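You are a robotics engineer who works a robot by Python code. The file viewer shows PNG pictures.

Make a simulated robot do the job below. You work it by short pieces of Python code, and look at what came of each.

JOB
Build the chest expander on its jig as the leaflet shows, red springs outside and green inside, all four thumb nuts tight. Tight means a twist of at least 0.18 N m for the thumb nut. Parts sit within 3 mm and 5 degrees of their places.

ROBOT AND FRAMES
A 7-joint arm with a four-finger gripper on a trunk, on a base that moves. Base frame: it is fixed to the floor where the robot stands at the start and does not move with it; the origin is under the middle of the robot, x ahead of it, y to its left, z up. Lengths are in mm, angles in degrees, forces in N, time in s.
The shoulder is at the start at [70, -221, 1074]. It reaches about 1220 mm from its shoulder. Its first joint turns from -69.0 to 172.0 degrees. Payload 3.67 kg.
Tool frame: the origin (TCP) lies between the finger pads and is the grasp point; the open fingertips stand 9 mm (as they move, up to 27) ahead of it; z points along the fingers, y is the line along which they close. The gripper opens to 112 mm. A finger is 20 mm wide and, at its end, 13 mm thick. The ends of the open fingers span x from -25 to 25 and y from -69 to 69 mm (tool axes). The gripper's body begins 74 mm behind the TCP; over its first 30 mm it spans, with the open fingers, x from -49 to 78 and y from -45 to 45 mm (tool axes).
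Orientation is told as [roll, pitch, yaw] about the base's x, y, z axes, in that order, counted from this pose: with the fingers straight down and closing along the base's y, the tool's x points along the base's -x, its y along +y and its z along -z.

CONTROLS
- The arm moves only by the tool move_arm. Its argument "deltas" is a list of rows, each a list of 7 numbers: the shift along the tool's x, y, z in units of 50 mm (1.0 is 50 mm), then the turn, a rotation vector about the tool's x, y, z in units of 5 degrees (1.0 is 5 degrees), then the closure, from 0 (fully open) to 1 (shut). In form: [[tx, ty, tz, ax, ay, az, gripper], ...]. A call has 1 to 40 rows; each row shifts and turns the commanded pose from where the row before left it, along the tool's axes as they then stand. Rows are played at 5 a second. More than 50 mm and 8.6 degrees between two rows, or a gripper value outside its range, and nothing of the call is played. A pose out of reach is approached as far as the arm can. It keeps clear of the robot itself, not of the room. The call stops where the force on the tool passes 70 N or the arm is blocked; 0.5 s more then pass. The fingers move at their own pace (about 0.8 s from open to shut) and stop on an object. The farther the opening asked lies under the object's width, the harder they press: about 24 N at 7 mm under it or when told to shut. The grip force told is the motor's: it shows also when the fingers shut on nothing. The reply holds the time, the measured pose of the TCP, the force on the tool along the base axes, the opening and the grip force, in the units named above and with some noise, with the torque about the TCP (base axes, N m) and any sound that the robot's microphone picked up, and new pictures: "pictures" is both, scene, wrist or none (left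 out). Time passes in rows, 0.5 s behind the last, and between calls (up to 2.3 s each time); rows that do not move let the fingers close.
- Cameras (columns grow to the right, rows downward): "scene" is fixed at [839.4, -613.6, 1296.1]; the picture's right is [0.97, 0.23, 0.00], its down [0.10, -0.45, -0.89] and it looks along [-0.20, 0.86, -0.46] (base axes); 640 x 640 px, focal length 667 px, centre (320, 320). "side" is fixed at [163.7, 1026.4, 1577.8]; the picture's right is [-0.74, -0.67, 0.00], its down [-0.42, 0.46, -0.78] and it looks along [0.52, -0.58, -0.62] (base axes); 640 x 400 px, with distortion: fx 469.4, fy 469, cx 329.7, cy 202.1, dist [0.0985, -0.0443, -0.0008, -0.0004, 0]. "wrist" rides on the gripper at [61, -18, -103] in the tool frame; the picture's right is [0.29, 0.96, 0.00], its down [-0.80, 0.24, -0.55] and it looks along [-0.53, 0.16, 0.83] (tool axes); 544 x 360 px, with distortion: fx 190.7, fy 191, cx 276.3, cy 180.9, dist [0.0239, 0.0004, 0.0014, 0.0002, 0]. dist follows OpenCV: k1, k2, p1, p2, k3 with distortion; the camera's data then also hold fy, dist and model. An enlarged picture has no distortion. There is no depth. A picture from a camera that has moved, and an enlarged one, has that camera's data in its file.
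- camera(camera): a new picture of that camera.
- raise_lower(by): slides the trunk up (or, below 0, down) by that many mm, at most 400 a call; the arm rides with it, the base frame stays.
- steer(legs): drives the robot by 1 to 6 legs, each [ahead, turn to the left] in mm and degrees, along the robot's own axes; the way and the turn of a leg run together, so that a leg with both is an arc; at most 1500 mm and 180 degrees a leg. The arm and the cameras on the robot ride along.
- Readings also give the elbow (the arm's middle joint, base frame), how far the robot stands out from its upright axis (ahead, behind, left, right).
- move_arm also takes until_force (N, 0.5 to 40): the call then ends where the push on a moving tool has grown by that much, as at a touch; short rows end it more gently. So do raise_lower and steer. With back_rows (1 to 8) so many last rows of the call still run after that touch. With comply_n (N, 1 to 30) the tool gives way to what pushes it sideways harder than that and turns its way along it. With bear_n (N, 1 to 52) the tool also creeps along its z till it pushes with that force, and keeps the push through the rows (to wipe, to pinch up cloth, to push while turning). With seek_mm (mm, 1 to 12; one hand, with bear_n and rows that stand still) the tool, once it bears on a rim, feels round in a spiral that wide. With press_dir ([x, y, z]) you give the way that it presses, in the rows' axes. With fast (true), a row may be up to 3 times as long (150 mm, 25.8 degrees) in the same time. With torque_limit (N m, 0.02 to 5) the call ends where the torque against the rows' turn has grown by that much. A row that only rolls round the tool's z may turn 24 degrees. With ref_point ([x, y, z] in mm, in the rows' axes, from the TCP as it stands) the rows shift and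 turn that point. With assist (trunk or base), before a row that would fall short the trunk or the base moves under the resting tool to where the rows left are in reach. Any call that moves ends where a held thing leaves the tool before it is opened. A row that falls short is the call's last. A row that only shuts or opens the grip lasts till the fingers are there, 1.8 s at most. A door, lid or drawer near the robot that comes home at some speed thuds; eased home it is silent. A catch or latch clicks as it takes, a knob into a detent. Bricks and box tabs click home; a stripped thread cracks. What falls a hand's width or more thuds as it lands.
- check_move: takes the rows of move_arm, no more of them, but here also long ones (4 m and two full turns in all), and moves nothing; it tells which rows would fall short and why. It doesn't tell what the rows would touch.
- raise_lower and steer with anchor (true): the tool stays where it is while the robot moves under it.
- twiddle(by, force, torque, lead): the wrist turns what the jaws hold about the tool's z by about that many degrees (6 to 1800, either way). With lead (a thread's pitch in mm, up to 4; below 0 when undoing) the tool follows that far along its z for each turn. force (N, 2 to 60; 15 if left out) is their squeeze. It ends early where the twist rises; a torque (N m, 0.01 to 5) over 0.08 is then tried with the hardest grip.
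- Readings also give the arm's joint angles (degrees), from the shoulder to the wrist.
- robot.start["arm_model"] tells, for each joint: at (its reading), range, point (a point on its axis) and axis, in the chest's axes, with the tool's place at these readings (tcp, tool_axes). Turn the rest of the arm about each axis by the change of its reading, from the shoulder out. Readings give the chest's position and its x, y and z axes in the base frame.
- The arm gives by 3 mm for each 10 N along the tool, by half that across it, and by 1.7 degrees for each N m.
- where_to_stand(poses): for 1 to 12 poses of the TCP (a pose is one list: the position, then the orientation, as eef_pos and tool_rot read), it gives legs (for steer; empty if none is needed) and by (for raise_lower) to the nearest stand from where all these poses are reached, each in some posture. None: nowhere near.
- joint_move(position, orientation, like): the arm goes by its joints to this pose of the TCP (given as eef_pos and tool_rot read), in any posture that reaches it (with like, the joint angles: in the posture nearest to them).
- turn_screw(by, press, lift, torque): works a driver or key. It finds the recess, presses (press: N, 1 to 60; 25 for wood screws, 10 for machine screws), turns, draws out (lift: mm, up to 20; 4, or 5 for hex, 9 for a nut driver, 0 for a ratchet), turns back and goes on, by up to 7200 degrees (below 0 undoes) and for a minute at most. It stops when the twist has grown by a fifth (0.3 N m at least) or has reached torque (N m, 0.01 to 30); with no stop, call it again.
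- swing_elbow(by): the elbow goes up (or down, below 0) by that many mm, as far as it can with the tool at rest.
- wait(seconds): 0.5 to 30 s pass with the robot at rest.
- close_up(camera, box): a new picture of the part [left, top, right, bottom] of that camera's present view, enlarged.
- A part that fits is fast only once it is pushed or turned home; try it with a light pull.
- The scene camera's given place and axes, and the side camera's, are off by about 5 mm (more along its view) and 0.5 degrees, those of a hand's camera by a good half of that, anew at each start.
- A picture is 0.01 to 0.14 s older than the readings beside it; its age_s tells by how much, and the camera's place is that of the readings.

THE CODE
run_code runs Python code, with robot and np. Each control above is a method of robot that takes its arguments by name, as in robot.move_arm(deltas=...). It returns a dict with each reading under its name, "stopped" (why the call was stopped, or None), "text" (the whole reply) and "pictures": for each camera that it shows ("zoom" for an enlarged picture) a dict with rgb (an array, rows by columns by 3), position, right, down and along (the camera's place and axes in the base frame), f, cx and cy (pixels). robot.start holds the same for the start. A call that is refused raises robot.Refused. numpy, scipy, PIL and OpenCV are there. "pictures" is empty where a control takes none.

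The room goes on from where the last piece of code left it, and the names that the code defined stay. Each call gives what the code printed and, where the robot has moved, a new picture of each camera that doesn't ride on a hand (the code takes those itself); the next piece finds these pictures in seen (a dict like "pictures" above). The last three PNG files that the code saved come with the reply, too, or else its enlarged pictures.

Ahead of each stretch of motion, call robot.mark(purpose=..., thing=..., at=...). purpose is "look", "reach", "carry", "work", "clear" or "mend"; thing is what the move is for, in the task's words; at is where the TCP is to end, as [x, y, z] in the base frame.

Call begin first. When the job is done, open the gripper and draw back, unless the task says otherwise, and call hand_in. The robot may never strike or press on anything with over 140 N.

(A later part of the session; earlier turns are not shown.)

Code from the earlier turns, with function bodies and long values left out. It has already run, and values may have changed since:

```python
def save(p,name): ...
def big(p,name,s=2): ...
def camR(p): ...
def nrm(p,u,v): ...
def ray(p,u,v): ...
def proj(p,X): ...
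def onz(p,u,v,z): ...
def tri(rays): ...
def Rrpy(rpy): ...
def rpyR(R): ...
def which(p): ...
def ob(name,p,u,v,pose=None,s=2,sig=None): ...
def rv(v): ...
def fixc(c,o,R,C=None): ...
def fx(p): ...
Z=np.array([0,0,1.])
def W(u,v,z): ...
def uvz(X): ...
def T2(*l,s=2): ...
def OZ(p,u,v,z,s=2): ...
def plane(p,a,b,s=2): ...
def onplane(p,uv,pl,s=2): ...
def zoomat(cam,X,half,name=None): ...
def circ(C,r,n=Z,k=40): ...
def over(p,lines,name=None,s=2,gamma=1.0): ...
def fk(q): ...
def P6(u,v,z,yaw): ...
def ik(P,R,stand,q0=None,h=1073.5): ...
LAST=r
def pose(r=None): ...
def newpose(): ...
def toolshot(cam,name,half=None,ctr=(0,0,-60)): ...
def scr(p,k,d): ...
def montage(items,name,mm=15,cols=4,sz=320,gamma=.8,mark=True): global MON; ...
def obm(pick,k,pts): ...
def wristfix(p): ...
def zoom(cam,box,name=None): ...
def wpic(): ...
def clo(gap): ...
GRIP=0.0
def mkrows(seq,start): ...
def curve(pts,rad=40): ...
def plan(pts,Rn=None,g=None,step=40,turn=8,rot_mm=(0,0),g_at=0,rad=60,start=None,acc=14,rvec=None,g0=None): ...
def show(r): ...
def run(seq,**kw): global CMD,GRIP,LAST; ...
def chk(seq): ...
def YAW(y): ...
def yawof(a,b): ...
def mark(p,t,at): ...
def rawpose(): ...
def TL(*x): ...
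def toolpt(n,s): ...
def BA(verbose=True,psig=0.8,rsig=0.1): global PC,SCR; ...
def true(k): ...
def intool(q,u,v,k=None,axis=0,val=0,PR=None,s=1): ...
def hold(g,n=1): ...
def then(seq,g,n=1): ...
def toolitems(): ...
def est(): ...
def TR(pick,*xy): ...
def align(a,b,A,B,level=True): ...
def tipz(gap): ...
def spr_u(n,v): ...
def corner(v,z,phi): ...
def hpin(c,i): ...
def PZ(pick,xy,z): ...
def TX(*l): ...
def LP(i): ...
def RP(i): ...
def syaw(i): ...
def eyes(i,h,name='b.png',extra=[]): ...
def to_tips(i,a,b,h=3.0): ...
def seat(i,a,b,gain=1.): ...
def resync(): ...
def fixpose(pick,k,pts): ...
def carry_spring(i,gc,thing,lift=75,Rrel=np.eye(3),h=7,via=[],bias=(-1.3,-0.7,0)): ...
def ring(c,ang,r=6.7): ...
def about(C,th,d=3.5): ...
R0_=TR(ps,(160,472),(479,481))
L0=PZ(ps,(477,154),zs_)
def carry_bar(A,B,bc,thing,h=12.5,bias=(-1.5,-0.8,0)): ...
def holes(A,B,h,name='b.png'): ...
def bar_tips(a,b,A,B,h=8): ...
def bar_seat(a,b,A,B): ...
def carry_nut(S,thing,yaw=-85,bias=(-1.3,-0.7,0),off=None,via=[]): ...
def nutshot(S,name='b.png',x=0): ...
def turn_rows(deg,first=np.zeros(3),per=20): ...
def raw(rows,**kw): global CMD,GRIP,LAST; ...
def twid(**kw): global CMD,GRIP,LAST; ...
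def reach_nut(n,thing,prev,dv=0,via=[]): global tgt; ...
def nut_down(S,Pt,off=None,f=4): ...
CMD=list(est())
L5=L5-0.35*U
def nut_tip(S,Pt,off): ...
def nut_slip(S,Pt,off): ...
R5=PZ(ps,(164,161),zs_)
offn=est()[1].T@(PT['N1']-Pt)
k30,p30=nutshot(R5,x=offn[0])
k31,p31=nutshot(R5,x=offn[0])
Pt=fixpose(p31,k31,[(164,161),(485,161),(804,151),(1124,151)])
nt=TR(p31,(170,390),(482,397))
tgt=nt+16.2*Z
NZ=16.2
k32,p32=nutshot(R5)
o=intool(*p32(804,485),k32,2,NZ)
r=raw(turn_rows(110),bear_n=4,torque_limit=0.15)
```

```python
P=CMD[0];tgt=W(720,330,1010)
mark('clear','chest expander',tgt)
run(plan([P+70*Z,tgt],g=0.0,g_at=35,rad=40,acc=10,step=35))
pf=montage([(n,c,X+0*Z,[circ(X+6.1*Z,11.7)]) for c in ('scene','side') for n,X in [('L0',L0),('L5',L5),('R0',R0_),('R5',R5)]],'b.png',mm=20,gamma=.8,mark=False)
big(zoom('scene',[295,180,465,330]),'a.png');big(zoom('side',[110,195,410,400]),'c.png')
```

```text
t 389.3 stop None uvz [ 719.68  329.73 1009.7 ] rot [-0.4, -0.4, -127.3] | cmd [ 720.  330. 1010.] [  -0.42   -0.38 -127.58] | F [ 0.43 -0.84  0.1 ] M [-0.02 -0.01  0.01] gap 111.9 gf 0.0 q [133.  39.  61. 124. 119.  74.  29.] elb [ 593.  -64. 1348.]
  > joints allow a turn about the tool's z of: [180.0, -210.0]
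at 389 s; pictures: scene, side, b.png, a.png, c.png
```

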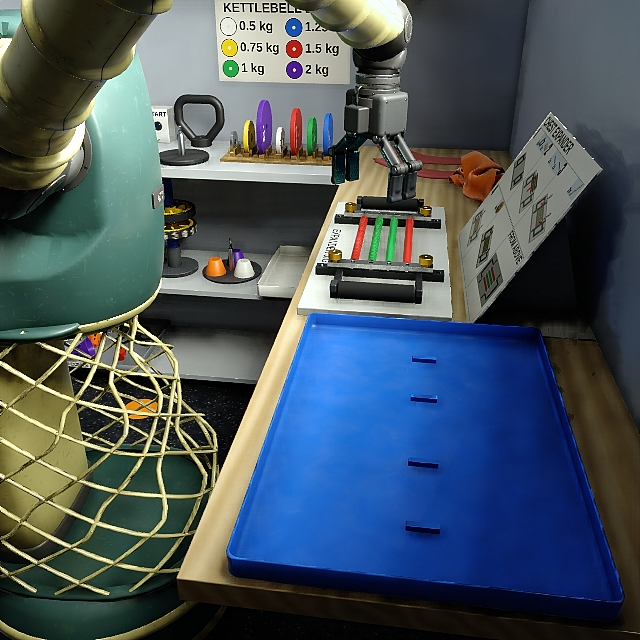

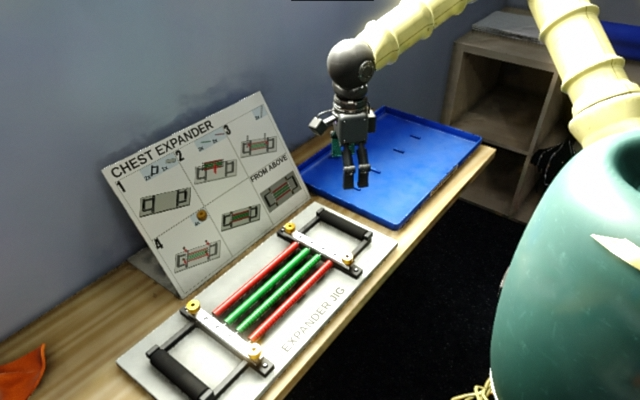

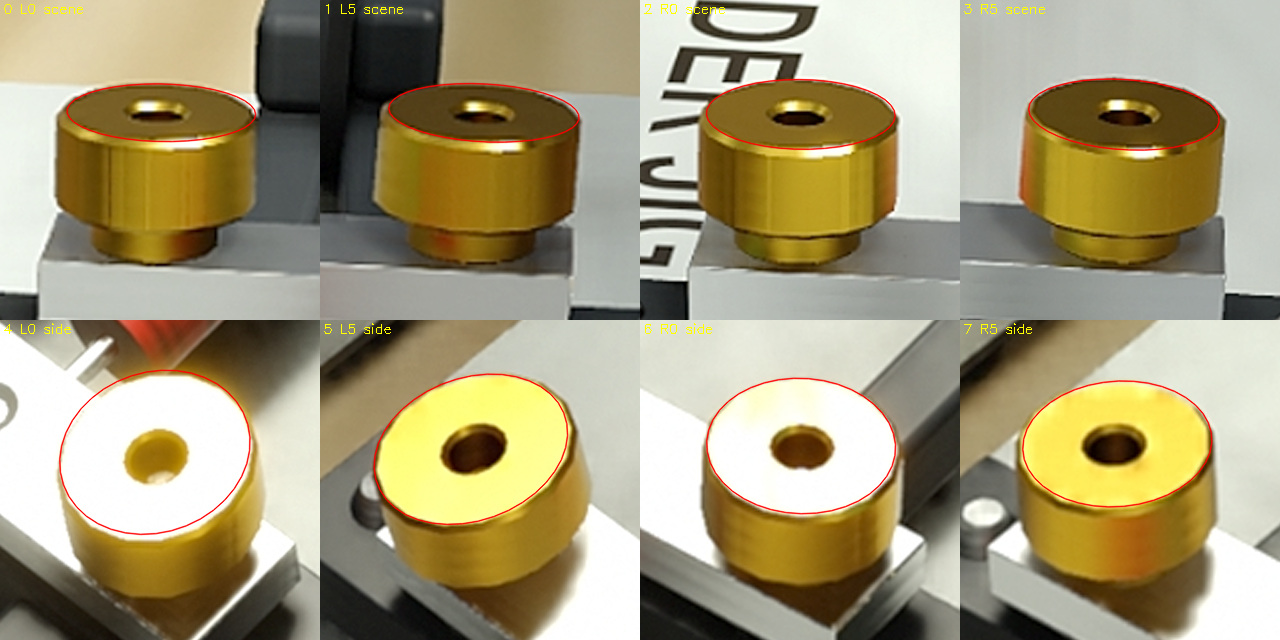

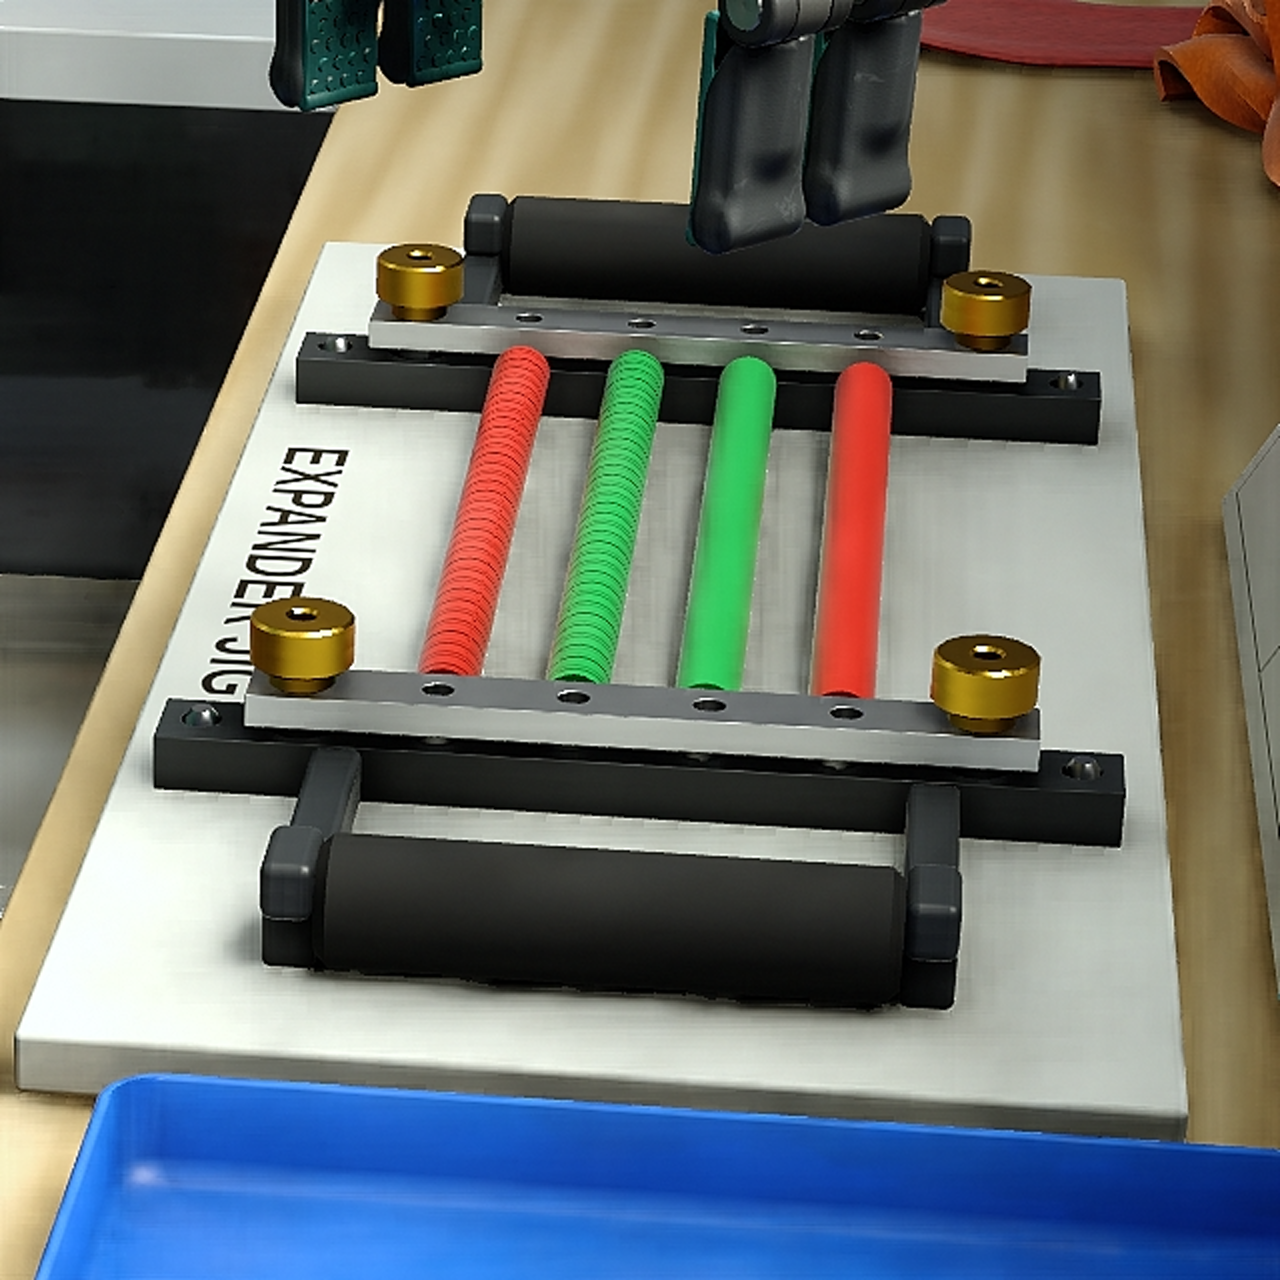

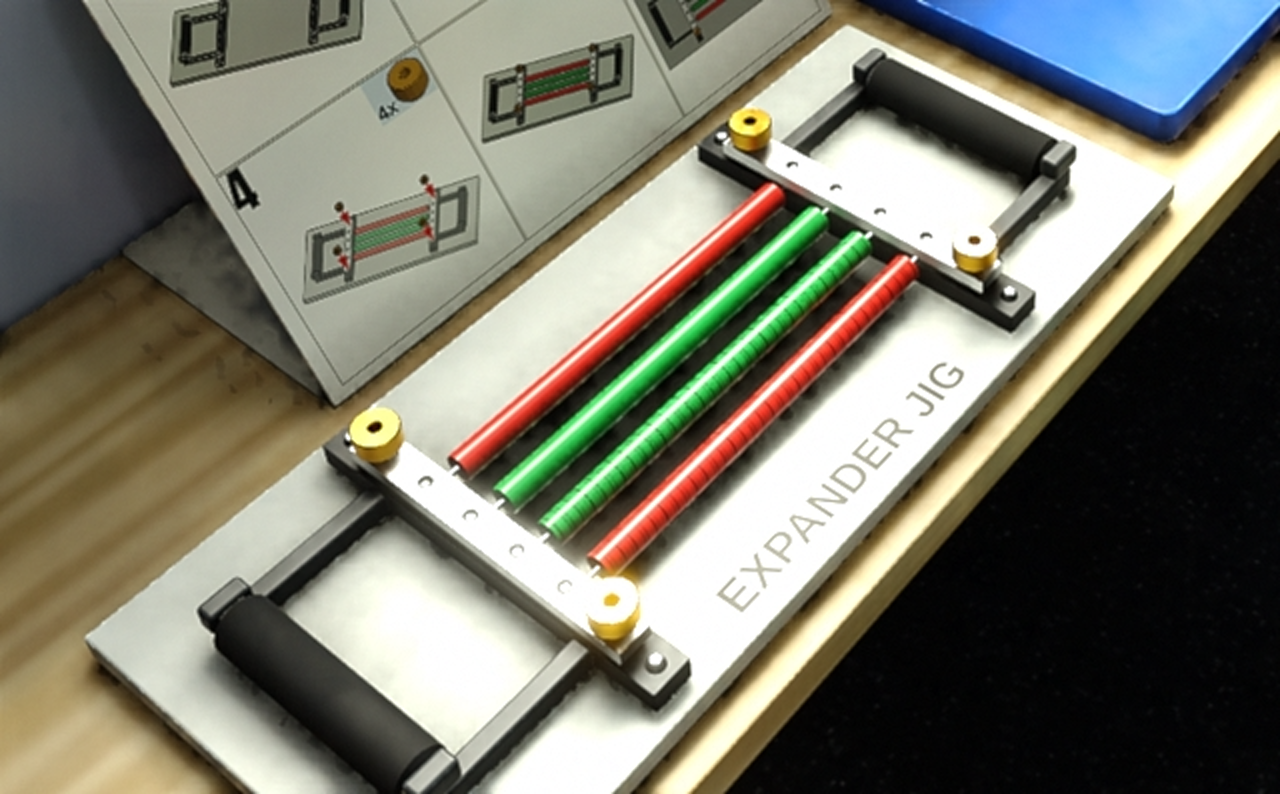

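Request:
hand_in()

```text
Handed in.
```

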